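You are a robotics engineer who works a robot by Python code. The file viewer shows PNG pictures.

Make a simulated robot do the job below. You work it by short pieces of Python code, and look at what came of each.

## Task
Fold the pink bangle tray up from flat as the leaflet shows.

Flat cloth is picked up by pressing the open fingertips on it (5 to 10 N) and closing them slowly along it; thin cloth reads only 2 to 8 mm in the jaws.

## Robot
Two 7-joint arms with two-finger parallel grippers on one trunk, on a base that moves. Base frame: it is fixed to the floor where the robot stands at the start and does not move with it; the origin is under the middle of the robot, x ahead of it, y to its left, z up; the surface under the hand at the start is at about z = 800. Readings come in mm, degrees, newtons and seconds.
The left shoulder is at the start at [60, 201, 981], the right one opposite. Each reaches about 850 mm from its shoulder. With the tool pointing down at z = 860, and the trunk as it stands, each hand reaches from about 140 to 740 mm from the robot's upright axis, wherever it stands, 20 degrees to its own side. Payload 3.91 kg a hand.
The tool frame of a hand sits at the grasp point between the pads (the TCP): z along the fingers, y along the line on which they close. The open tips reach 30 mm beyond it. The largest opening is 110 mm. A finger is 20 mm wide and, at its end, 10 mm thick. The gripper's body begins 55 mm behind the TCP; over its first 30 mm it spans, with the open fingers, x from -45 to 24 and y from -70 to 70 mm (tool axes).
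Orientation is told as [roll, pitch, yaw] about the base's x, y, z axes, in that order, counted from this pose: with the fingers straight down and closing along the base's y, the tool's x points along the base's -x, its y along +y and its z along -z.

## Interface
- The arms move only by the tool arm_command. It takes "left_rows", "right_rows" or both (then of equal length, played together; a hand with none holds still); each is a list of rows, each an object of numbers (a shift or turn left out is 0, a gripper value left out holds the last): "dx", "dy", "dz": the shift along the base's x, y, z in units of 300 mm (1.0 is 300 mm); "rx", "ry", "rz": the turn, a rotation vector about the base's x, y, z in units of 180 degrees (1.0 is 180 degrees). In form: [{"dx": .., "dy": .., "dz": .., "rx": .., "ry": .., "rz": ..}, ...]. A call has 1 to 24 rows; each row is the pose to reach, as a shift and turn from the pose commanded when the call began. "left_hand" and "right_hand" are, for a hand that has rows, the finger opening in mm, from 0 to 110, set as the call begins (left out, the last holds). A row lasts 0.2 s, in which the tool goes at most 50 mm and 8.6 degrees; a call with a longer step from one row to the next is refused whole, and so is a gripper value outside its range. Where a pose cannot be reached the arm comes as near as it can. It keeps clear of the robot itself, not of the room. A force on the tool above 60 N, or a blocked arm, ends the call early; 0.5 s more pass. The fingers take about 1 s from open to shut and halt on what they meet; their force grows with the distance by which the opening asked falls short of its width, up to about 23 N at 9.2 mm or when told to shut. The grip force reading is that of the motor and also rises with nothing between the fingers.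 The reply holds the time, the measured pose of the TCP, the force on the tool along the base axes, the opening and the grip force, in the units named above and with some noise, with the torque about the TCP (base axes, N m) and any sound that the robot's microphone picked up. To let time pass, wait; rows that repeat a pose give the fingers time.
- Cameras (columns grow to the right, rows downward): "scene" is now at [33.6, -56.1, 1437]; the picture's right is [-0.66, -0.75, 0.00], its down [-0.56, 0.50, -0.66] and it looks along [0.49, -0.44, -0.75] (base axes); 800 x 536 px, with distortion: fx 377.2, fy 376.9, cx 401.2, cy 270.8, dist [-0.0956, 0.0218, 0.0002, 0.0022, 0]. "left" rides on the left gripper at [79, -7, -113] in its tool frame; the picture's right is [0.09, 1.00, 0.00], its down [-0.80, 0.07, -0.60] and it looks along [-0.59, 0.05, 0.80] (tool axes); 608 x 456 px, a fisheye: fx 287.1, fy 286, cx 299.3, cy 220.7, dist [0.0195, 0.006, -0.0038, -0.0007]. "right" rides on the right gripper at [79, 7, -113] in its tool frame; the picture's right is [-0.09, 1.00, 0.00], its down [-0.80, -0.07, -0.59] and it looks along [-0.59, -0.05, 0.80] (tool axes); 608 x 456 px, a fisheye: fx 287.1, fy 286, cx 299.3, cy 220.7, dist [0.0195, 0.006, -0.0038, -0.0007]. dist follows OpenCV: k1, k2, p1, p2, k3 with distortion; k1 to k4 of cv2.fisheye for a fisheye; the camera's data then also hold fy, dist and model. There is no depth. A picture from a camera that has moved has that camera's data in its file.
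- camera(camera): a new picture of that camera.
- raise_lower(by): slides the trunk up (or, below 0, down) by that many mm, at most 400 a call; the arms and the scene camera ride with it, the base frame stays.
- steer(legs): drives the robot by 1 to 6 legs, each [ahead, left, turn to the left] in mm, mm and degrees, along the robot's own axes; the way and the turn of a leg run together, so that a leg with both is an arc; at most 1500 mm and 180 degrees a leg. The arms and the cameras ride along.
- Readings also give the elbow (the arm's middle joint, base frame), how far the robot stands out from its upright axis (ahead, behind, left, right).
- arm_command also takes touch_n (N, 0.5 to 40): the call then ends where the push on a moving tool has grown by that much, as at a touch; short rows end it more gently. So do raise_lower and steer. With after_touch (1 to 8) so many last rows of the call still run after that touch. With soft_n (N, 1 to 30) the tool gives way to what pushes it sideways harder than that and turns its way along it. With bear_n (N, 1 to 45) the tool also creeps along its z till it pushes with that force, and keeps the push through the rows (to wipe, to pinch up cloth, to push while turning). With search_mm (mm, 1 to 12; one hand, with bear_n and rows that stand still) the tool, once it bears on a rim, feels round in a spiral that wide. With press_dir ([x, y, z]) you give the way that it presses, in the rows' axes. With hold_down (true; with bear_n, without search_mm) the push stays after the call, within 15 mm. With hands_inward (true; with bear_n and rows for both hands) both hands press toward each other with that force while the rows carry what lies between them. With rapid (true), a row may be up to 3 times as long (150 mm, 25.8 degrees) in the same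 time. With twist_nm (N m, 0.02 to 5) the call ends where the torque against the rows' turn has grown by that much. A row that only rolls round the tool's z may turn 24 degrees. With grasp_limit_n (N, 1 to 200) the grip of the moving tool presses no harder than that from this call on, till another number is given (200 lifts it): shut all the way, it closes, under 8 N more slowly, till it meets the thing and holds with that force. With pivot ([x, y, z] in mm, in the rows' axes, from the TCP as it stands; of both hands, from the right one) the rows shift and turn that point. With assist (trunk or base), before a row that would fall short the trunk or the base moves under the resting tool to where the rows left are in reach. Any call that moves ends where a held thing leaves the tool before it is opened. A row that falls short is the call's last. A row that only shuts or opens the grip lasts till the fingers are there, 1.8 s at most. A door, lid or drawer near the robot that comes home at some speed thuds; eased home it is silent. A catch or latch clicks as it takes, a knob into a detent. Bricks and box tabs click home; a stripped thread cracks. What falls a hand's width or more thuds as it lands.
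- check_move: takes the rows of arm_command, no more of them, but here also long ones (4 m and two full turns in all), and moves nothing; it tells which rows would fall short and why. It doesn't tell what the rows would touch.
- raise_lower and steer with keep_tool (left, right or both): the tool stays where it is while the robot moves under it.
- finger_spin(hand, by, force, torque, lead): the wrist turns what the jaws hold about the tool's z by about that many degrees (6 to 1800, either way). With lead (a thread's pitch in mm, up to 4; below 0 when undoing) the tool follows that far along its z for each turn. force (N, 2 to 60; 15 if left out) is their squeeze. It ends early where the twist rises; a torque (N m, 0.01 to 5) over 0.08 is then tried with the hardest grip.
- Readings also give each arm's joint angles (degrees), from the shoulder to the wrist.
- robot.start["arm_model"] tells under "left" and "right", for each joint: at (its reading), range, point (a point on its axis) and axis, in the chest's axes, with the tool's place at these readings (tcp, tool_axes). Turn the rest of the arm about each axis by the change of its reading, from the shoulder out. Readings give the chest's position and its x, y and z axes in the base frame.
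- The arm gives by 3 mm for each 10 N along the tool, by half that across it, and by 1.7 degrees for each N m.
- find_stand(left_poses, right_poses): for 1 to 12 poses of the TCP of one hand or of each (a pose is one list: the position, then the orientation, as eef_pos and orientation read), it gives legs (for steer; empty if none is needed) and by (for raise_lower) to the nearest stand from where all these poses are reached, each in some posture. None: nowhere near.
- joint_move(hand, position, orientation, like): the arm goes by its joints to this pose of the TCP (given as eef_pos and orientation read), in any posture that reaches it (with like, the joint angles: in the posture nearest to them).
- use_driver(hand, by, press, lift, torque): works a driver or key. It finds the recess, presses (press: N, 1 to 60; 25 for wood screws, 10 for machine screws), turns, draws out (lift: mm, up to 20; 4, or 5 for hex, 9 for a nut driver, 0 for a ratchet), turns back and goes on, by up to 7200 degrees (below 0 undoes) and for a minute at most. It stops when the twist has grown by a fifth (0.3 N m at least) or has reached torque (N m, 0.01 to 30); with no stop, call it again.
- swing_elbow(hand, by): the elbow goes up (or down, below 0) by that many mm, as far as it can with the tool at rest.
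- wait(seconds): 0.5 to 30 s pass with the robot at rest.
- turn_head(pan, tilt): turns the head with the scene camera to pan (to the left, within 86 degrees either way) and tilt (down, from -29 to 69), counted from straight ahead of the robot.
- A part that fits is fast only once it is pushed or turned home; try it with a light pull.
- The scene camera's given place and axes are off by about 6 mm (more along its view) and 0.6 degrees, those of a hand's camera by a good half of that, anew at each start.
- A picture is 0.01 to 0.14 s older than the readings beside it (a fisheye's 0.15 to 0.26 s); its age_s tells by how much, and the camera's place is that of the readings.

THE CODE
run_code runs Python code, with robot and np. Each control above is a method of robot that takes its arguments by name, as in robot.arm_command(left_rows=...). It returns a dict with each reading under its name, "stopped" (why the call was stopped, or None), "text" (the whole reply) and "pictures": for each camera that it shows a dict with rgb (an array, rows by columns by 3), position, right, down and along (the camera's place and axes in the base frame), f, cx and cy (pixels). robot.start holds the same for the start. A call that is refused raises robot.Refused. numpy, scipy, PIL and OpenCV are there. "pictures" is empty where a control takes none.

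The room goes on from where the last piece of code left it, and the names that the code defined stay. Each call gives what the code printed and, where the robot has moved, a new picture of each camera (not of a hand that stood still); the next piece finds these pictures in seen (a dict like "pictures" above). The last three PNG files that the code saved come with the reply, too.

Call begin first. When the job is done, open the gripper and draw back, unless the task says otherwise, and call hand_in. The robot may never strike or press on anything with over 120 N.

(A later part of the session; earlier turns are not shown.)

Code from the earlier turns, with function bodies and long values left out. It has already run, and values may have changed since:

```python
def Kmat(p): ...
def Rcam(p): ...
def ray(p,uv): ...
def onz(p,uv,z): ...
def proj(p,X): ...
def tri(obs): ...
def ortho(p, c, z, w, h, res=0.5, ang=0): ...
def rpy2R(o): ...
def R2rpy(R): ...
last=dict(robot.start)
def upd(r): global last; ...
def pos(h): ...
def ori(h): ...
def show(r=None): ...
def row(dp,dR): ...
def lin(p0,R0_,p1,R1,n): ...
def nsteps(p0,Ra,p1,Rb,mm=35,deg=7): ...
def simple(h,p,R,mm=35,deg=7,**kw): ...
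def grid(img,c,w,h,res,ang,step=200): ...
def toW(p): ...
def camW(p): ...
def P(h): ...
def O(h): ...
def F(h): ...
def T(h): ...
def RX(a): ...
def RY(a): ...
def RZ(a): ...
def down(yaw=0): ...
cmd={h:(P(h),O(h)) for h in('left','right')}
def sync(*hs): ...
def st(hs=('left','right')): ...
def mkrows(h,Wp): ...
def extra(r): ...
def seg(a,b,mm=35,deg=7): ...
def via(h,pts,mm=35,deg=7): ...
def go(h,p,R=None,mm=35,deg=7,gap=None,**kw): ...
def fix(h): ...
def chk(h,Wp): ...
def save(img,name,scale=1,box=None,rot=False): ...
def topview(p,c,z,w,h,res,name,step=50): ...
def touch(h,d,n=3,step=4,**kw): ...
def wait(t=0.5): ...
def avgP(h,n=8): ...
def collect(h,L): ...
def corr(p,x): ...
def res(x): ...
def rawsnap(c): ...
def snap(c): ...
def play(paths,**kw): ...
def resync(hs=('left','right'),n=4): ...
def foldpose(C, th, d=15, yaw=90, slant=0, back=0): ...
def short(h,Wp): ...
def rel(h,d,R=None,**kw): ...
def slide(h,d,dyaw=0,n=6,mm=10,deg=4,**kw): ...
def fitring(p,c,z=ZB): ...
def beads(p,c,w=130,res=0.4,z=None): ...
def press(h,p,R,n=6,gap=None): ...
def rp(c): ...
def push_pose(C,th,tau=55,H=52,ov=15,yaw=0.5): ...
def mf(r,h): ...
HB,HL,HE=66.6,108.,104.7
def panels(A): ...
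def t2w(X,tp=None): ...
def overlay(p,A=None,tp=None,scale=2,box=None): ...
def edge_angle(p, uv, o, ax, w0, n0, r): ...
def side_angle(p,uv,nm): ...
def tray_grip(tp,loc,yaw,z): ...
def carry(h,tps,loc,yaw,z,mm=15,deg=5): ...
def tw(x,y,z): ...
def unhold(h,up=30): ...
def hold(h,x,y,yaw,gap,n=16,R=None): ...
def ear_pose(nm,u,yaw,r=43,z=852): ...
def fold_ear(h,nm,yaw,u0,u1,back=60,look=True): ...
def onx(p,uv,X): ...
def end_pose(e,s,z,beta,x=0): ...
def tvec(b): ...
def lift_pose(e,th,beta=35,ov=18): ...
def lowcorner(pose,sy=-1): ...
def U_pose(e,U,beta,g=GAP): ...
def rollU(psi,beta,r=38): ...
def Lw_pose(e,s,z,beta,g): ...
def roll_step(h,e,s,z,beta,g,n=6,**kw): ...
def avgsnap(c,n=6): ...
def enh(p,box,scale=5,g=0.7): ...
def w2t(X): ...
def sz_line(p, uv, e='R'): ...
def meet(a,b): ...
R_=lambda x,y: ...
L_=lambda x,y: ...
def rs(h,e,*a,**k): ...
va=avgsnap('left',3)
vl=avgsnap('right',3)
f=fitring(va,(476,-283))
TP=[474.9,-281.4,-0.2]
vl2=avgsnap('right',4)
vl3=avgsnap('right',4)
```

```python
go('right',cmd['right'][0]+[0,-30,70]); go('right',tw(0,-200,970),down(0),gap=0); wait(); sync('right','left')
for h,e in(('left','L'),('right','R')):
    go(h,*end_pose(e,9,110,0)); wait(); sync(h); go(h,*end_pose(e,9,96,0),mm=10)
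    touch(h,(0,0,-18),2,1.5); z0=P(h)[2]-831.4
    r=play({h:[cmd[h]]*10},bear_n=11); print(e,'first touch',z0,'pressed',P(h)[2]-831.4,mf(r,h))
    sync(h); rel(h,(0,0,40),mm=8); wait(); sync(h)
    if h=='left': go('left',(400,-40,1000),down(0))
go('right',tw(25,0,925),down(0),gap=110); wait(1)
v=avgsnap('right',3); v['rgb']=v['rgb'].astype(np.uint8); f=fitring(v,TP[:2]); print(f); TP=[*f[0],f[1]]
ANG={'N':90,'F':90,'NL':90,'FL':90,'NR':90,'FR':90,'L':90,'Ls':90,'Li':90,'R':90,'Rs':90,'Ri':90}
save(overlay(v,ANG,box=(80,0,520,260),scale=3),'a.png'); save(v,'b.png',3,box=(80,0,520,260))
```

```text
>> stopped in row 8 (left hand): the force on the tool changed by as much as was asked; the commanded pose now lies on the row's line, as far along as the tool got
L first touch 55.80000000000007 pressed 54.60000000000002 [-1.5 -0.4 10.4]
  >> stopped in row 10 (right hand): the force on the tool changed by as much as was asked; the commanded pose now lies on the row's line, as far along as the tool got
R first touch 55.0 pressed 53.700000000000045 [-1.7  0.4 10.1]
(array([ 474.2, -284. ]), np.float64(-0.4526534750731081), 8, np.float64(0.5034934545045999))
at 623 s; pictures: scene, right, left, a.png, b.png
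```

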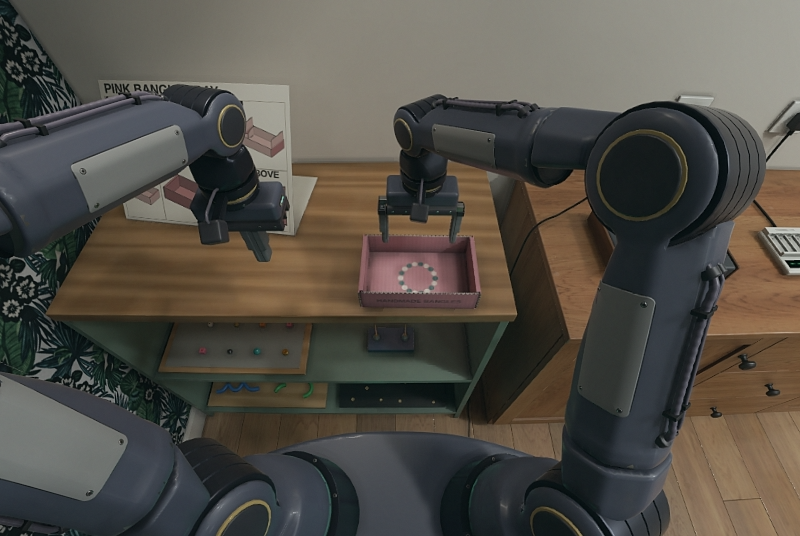

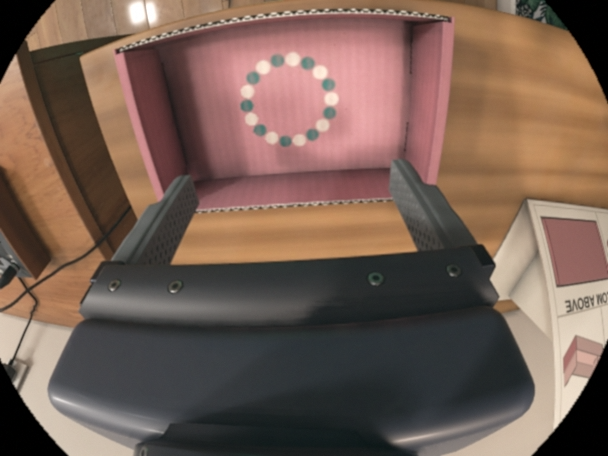

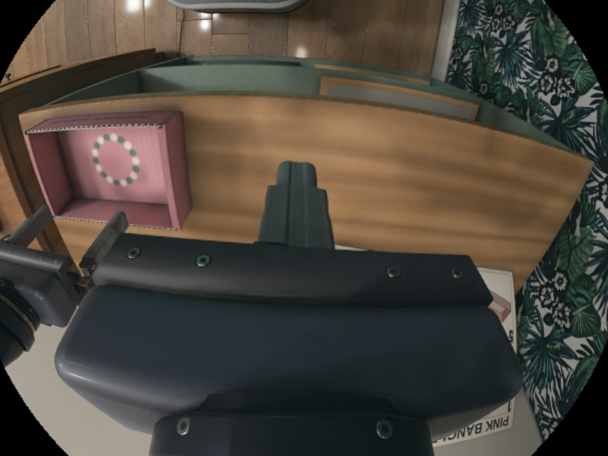

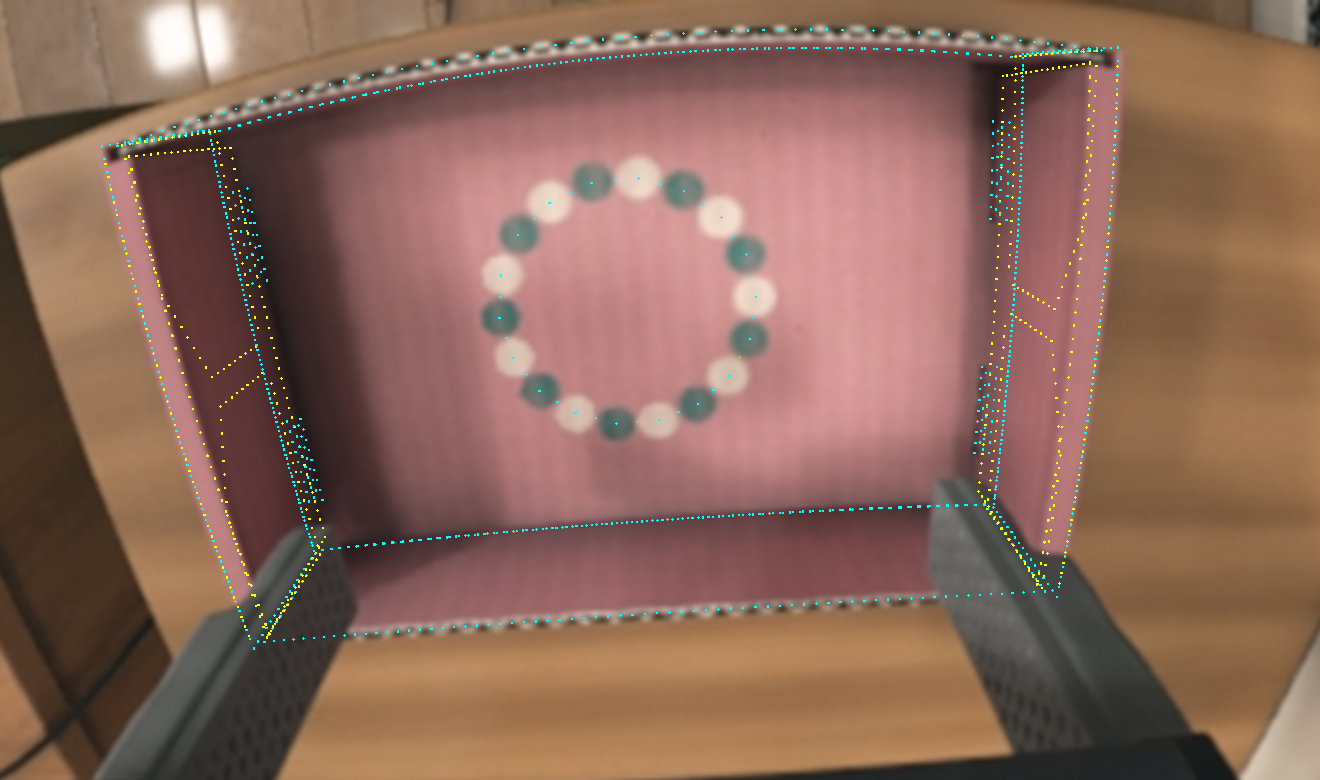

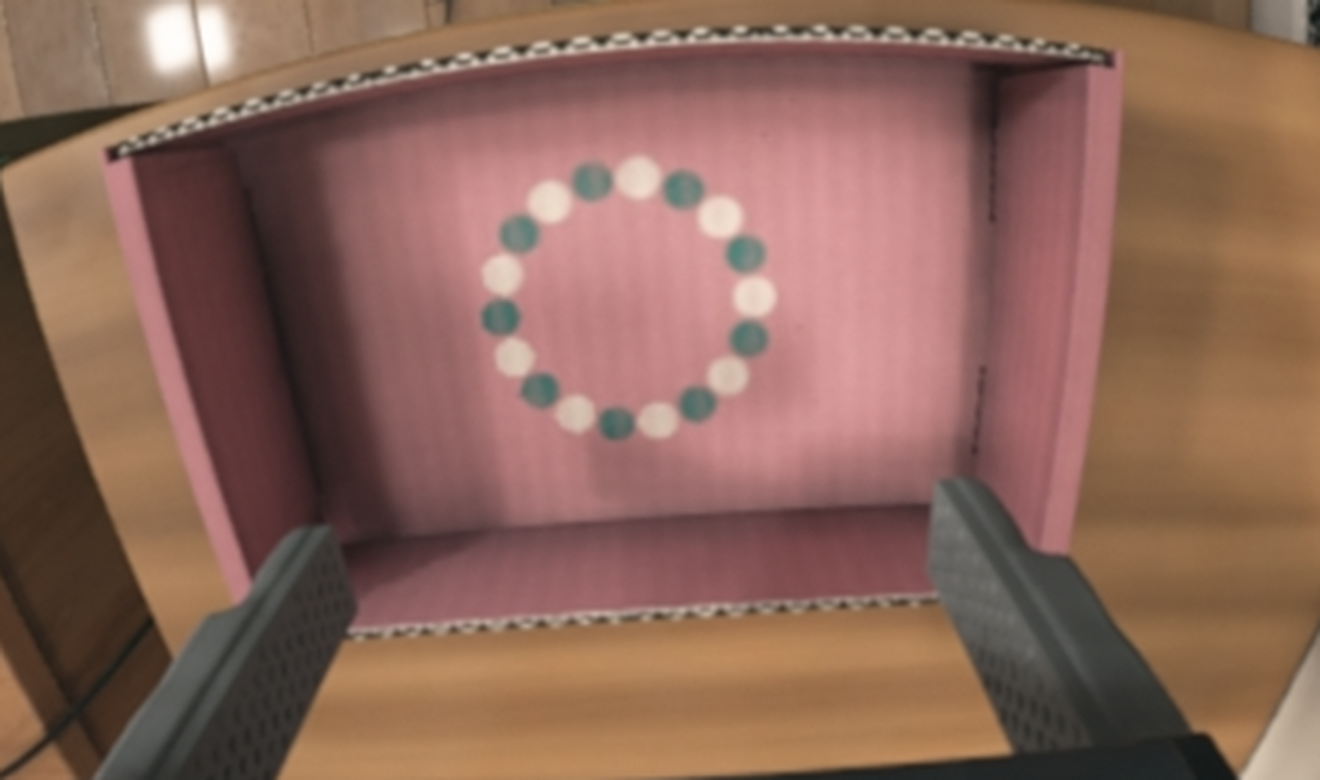

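```python
go('right',*tray_grip(TP,(-HB,0),90,925),gap=32); wait(); sync('right'); go('right',*tray_grip(TP,(-HB,0),90,900)); wait()
v=snap('right'); f=fitring(v,TP[:2]); print(f); TP=[*f[0],f[1]]
go('right',*tray_grip(TP,(-HB,0),90,850),mm=12); st('right')
play({'right':[cmd['right']]*7},right_hand=0,grasp_limit_n=10); st('right')
carry('right',[TP,[578,-290,0.6]],(-HB,0),90,851,mm=10); rel('right',(0,0,-1)); st('right')
play({'right':[cmd['right']]*5},right_hand=30)
rel('right',(0,0,65),mm=15)
go('right',(605,-290,935),down(0),gap=110); wait(1)
v=snap('right'); f=fitring(v,(578,-290)); print(f); TP=[*f[0],f[1]]
save(v,'a.png',3,box=(80,0,520,260))
```

```text
(array([ 474.8, -282.3]), np.float64(-0.4710380296491391), 7, np.float64(0.6274435560311034))
R p [ 407.1 -283.4  850.4] err [-1.1 -1.6  0.4] rpy [ 0.2  0.  89.7] F [-0.1  0.6  0.2] T*100 [1.5 1.7 2. ] gap 32.1 g 0.0 J [-17  39  14 106 -34  52 -35]
R p [ 406.7 -283.6  850.2] err [-1.6 -1.8  0.2] rpy [ 0.1  0.  89.7] F [-0.2  0.3  0.9] T*100 [-10.9  -2.3  -3. ] gap 2.4 g 9.1 J [-17  39  14 107 -35  51 -35]
R p [ 511.4 -292.4  849.3] err [-0.  -1.7 -0.7] rpy [ 0.2  0.  90.6] F [0.1 1.1 1.7] T*100 [-3.3 -7.8  1. ] gap 2.8 g 9.4 J [-12  49  14  85 -34  60 -48]
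(array([ 577.6, -289.6]), np.float64(0.5782260119892074), 8, np.float64(0.44371325005237594))
at 643 s; pictures: scene, right, a.png
```

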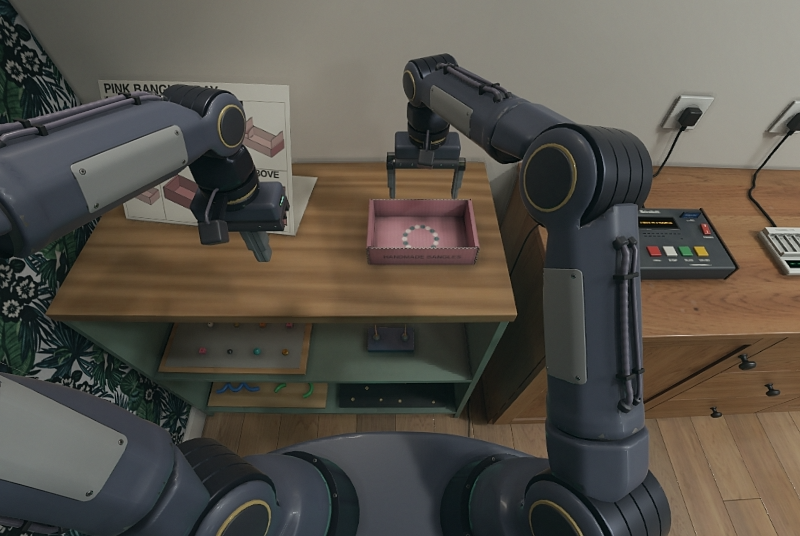

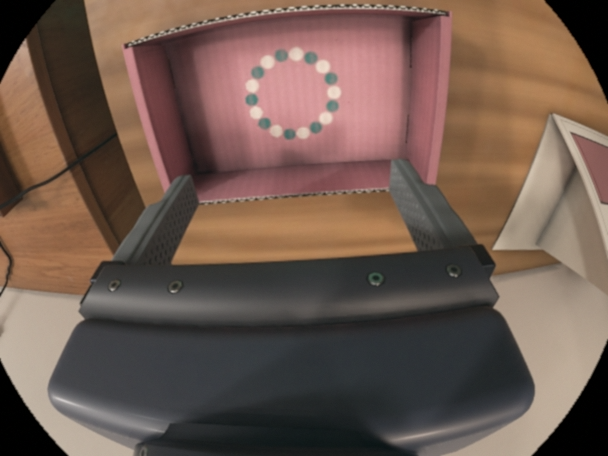

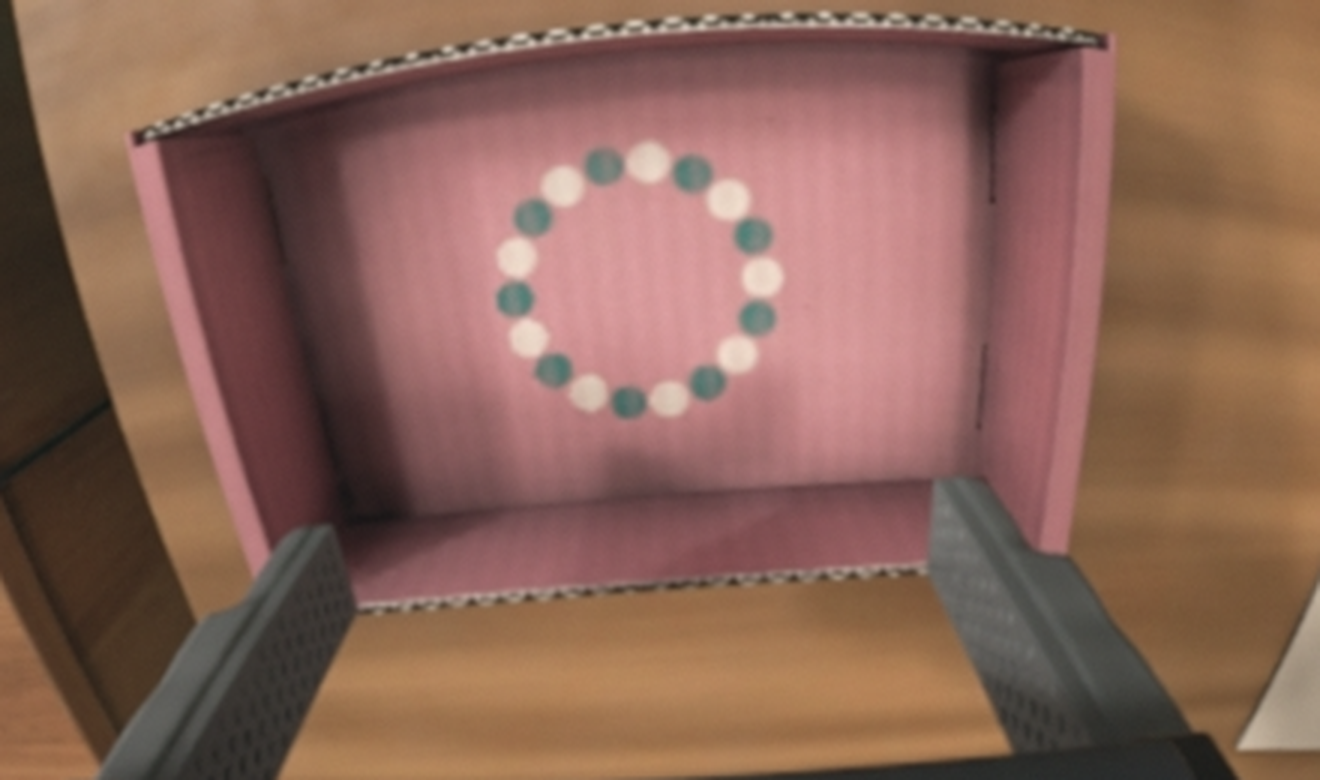

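```python
wait(30)
out=[]
for sy in(1,-1):
    Rv=RZ(TP[2])@RX(30*sy)@down(90*sy)
    go('right',tw(0,0,970),down(90*sy))
    s_=short('right',[(tw(0,115*sy,950),Rv),(tw(0,115*sy,900),Rv)]); print(s_)
    if 'every' not in s_: continue
    go('right',tw(0,115*sy,950),Rv); go('right',tw(0,115*sy,900),Rv,mm=12); wait(1)
    v=avgsnap('right',6); out.append(enh(v,(160,40,440,220),5))
    go('right',tw(0,60*sy,970),Rv); go('right',tw(0,0,970),down(0))
save(out[0],'a.png'); save(out[-1],'b.png')
```

```text
every row is in reach
every row is in reach
at 696 s; pictures: scene, right, a.png, b.png
```

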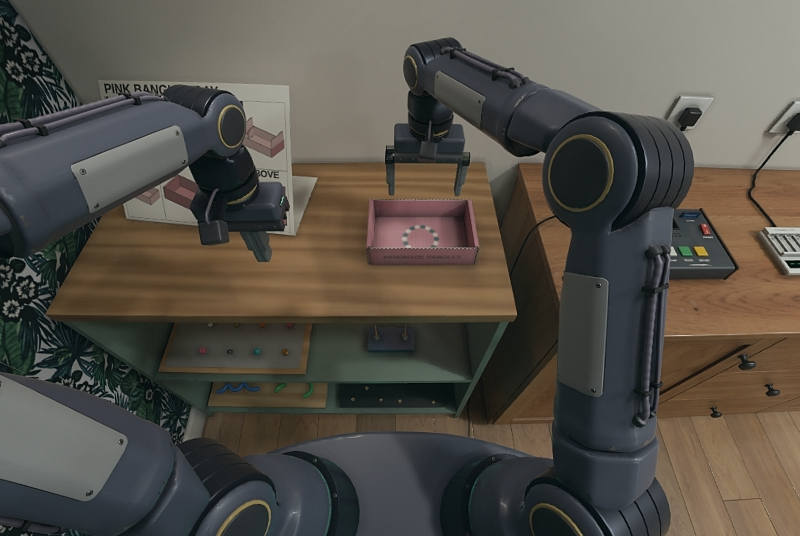

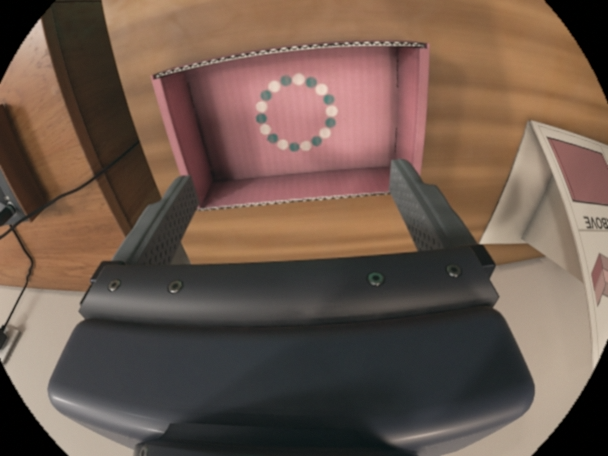

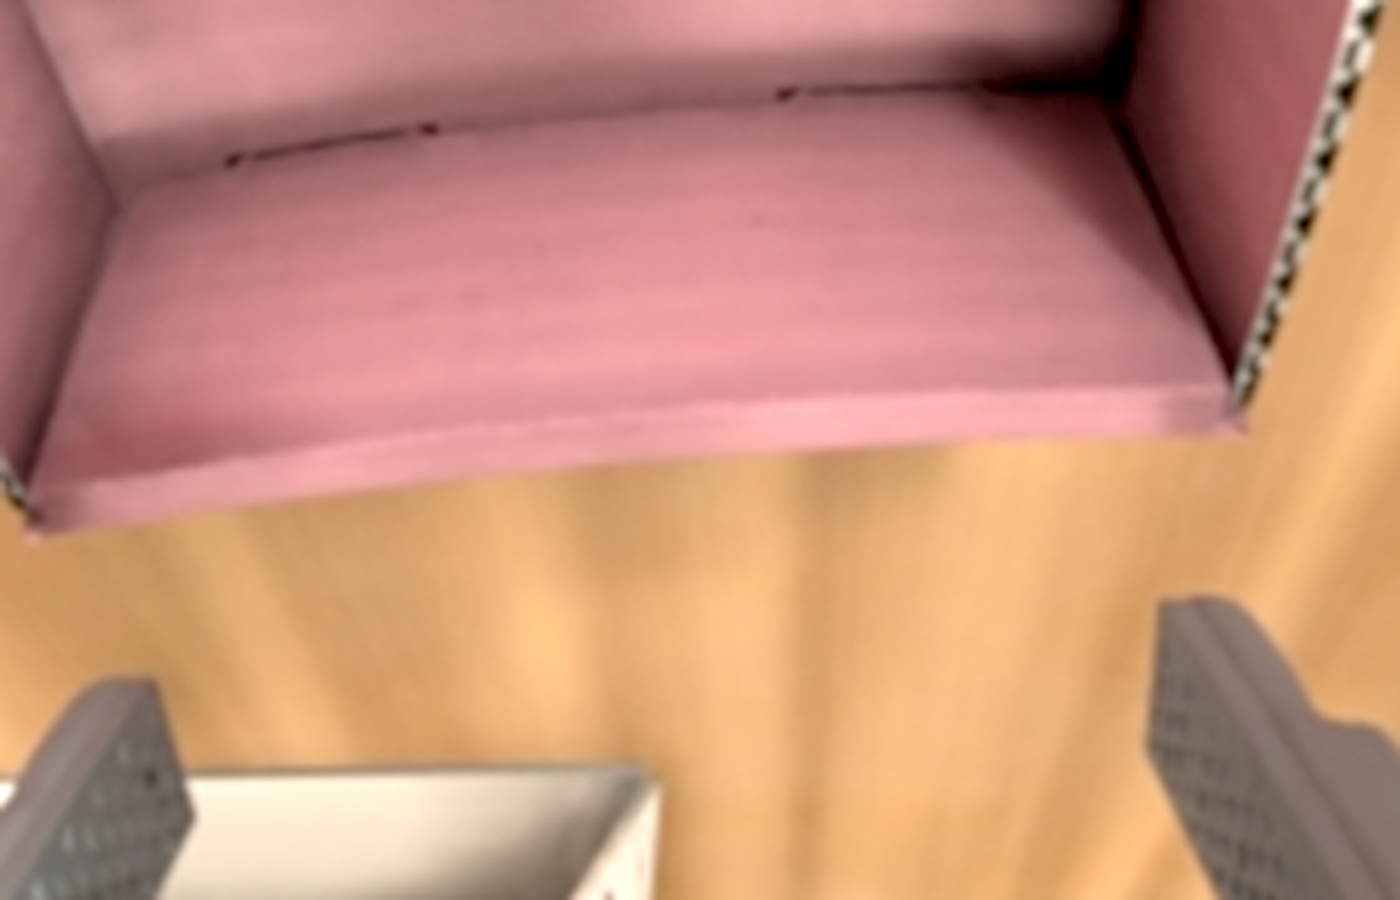

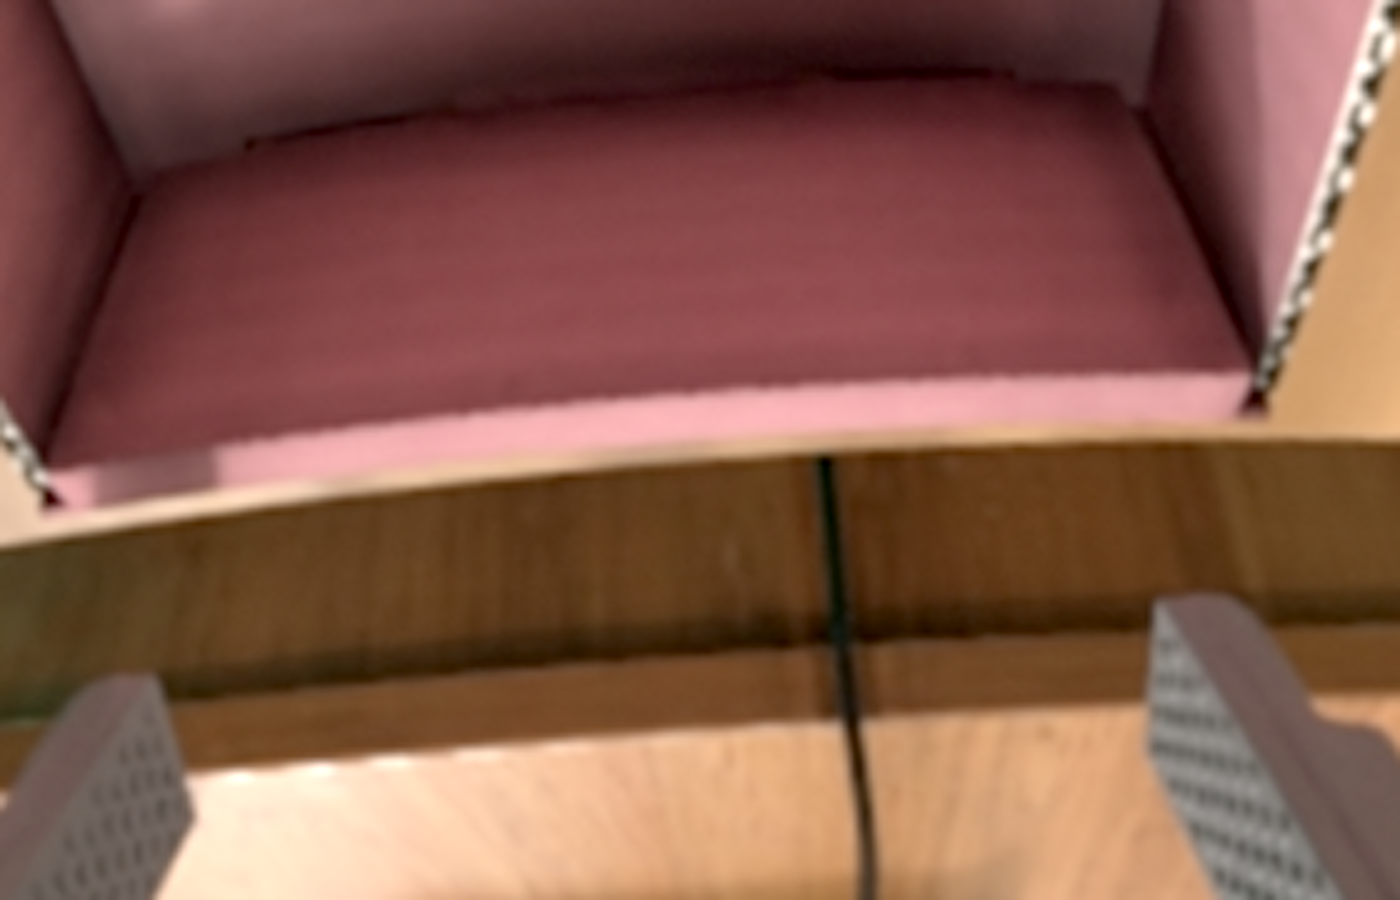

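```python
h='right'
play({h:[cmd[h]]*6},right_hand=0)
for e in('L','R'):
    go(h,*end_pose(e,9,125,0)); wait(); sync(h); go(h,*end_pose(e,9,96,0),mm=10)
    touch(h,(0,0,-18),2,1.5); z0=P(h)[2]-831.4
    r=play({h:[cmd[h]]*20},bear_n=11); print(e,'first touch',round(z0,1),'pressed',round(P(h)[2]-831.4,1),mf(r,h))
    sync(h); rel(h,(0,0,45),mm=8); wait(); sync(h)
go('right',tw(25,0,950),down(0),gap=110); wait(10)
v=snap('right'); f=fitring(v,TP[:2]); print(f); TP=[*f[0],f[1]]
save(overlay(v,ANG,box=(110,10,490,250),scale=3.4),'a.png')
play({'right':via('right',[((480,-420,1030),down(0)),((380,-500,1050),down(0))]),'left':via('left',[((350,-10,1050),down(0))])},left_hand=110)
wait(5); st()
save(snap('scene'),'b.png',5,box=(320,170,540,300))
```

```text
>> stopped in row 9 (right hand): the force on the tool changed by as much as was asked; the commanded pose now lies on the row's line, as far along as the tool got
L first touch 56.3 pressed 55.8 [-1.  -1.5 10.7]
  >> stopped in row 8 (right hand): the force on the tool changed by as much as was asked; the commanded pose now lies on the row's line, as far along as the tool got
R first touch 55.7 pressed 52.9 [-1.2  0.7 10.3]
(array([ 577.7, -291.1]), np.float64(0.5588936444471452), 8, np.float64(0.4487881141227632))
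L p [ 348.1  -11.8 1050.9] err [-1.9 -1.8  0.9] rpy [-0.1 -0.1  0.2] F [-0.2 -0.9 -0.9] T*100 [-0.7 -3.5  0. ] gap 109.7 g 0.0 J [-26  -3 -14 105 -20  82  16]
R p [ 381.1 -500.4 1049.5] err [ 1.1 -0.4 -0.5] rpy [0.1 0.4 0.4] F [-0.   0.3 -0.3] T*100 [ 1.3 -0.6 -1. ] gap 110.0 g 0.2 J [-17   3  -9  99 -20  82  11]
at 745 s; pictures: scene, right, left, a.png, b.png
```

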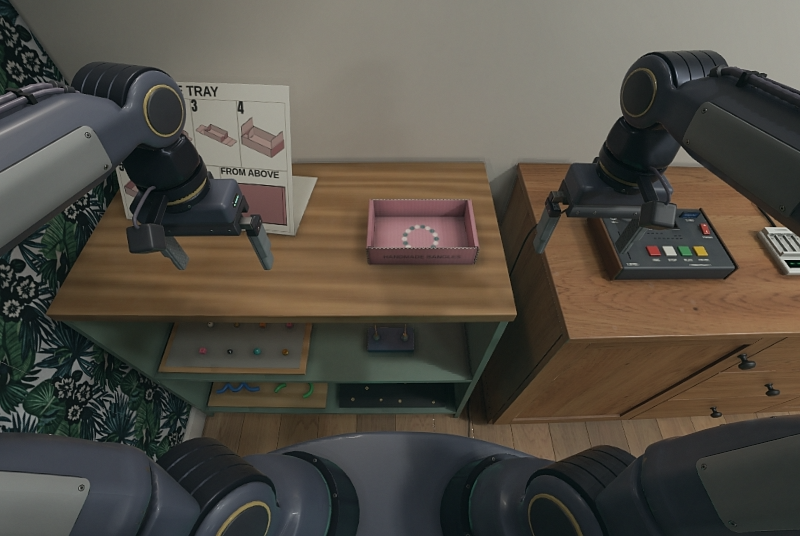

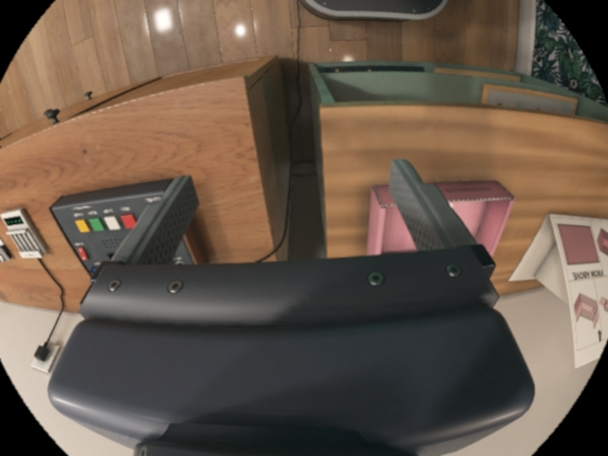

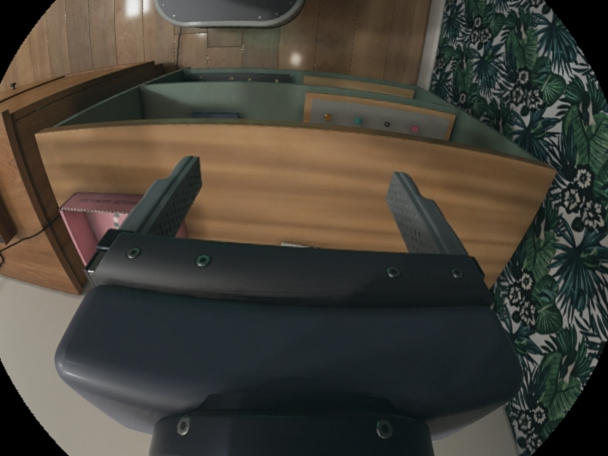

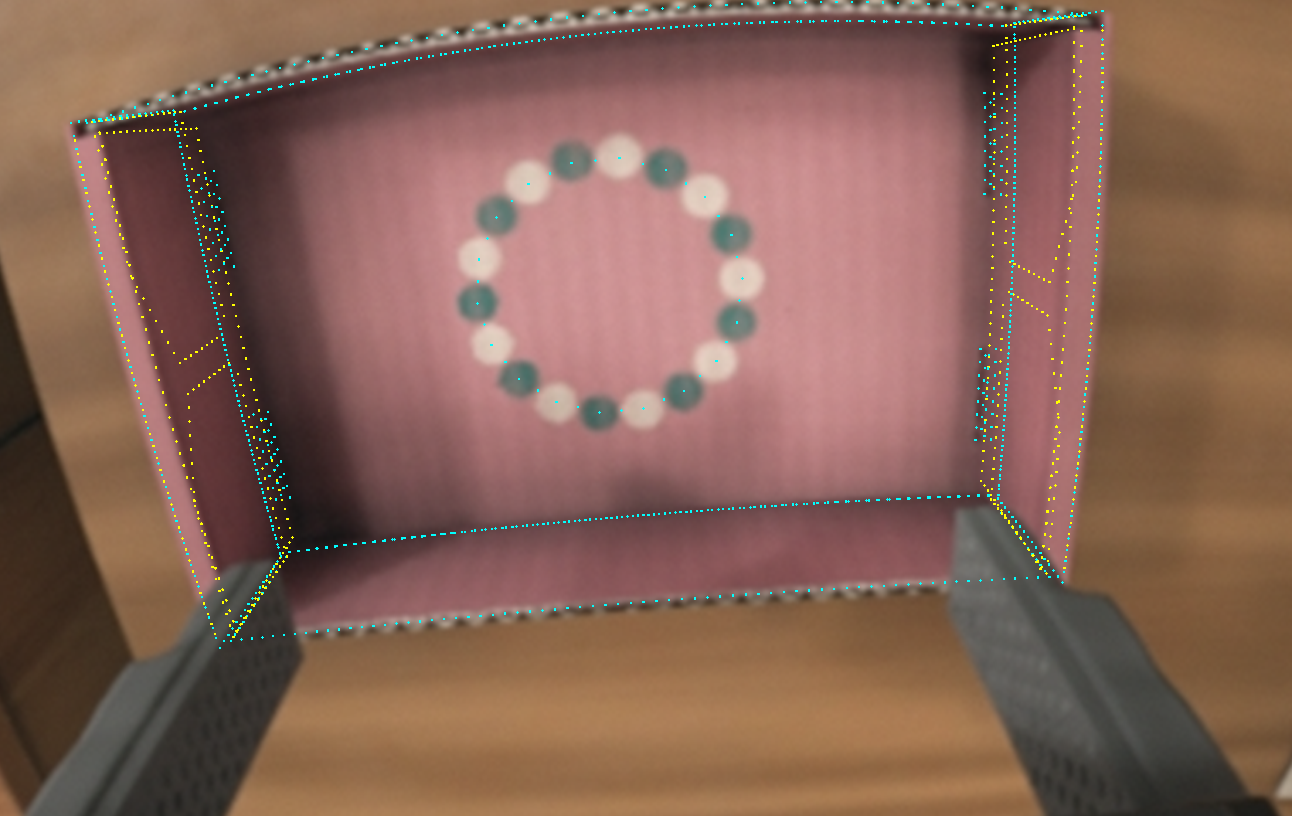

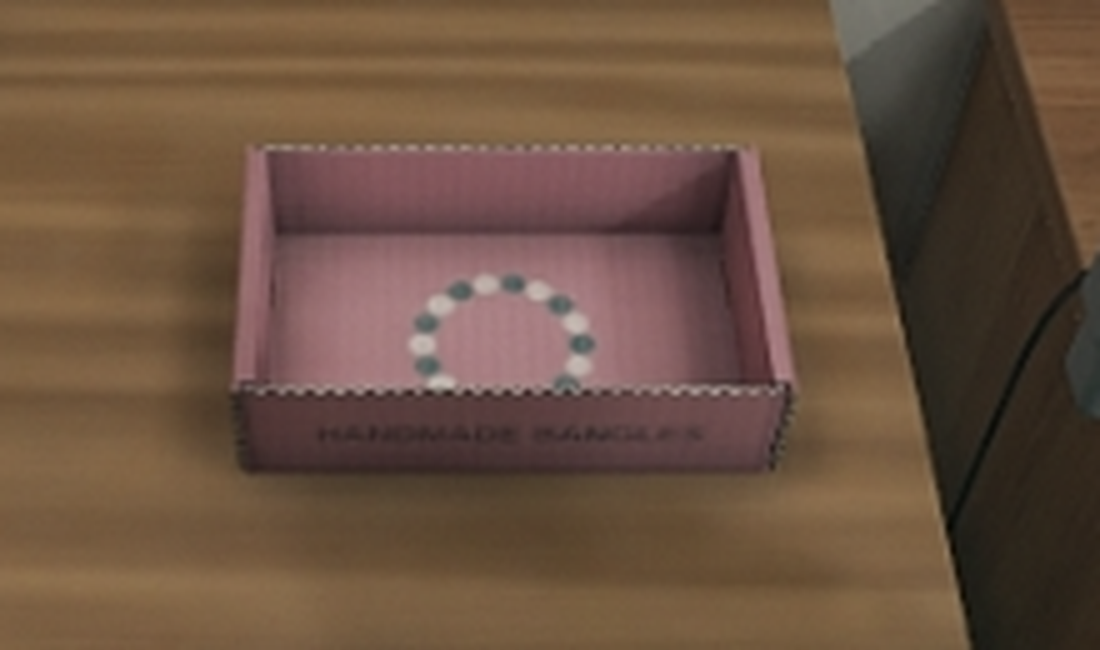

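Request:
hand_in()

```text
Handed in.
```

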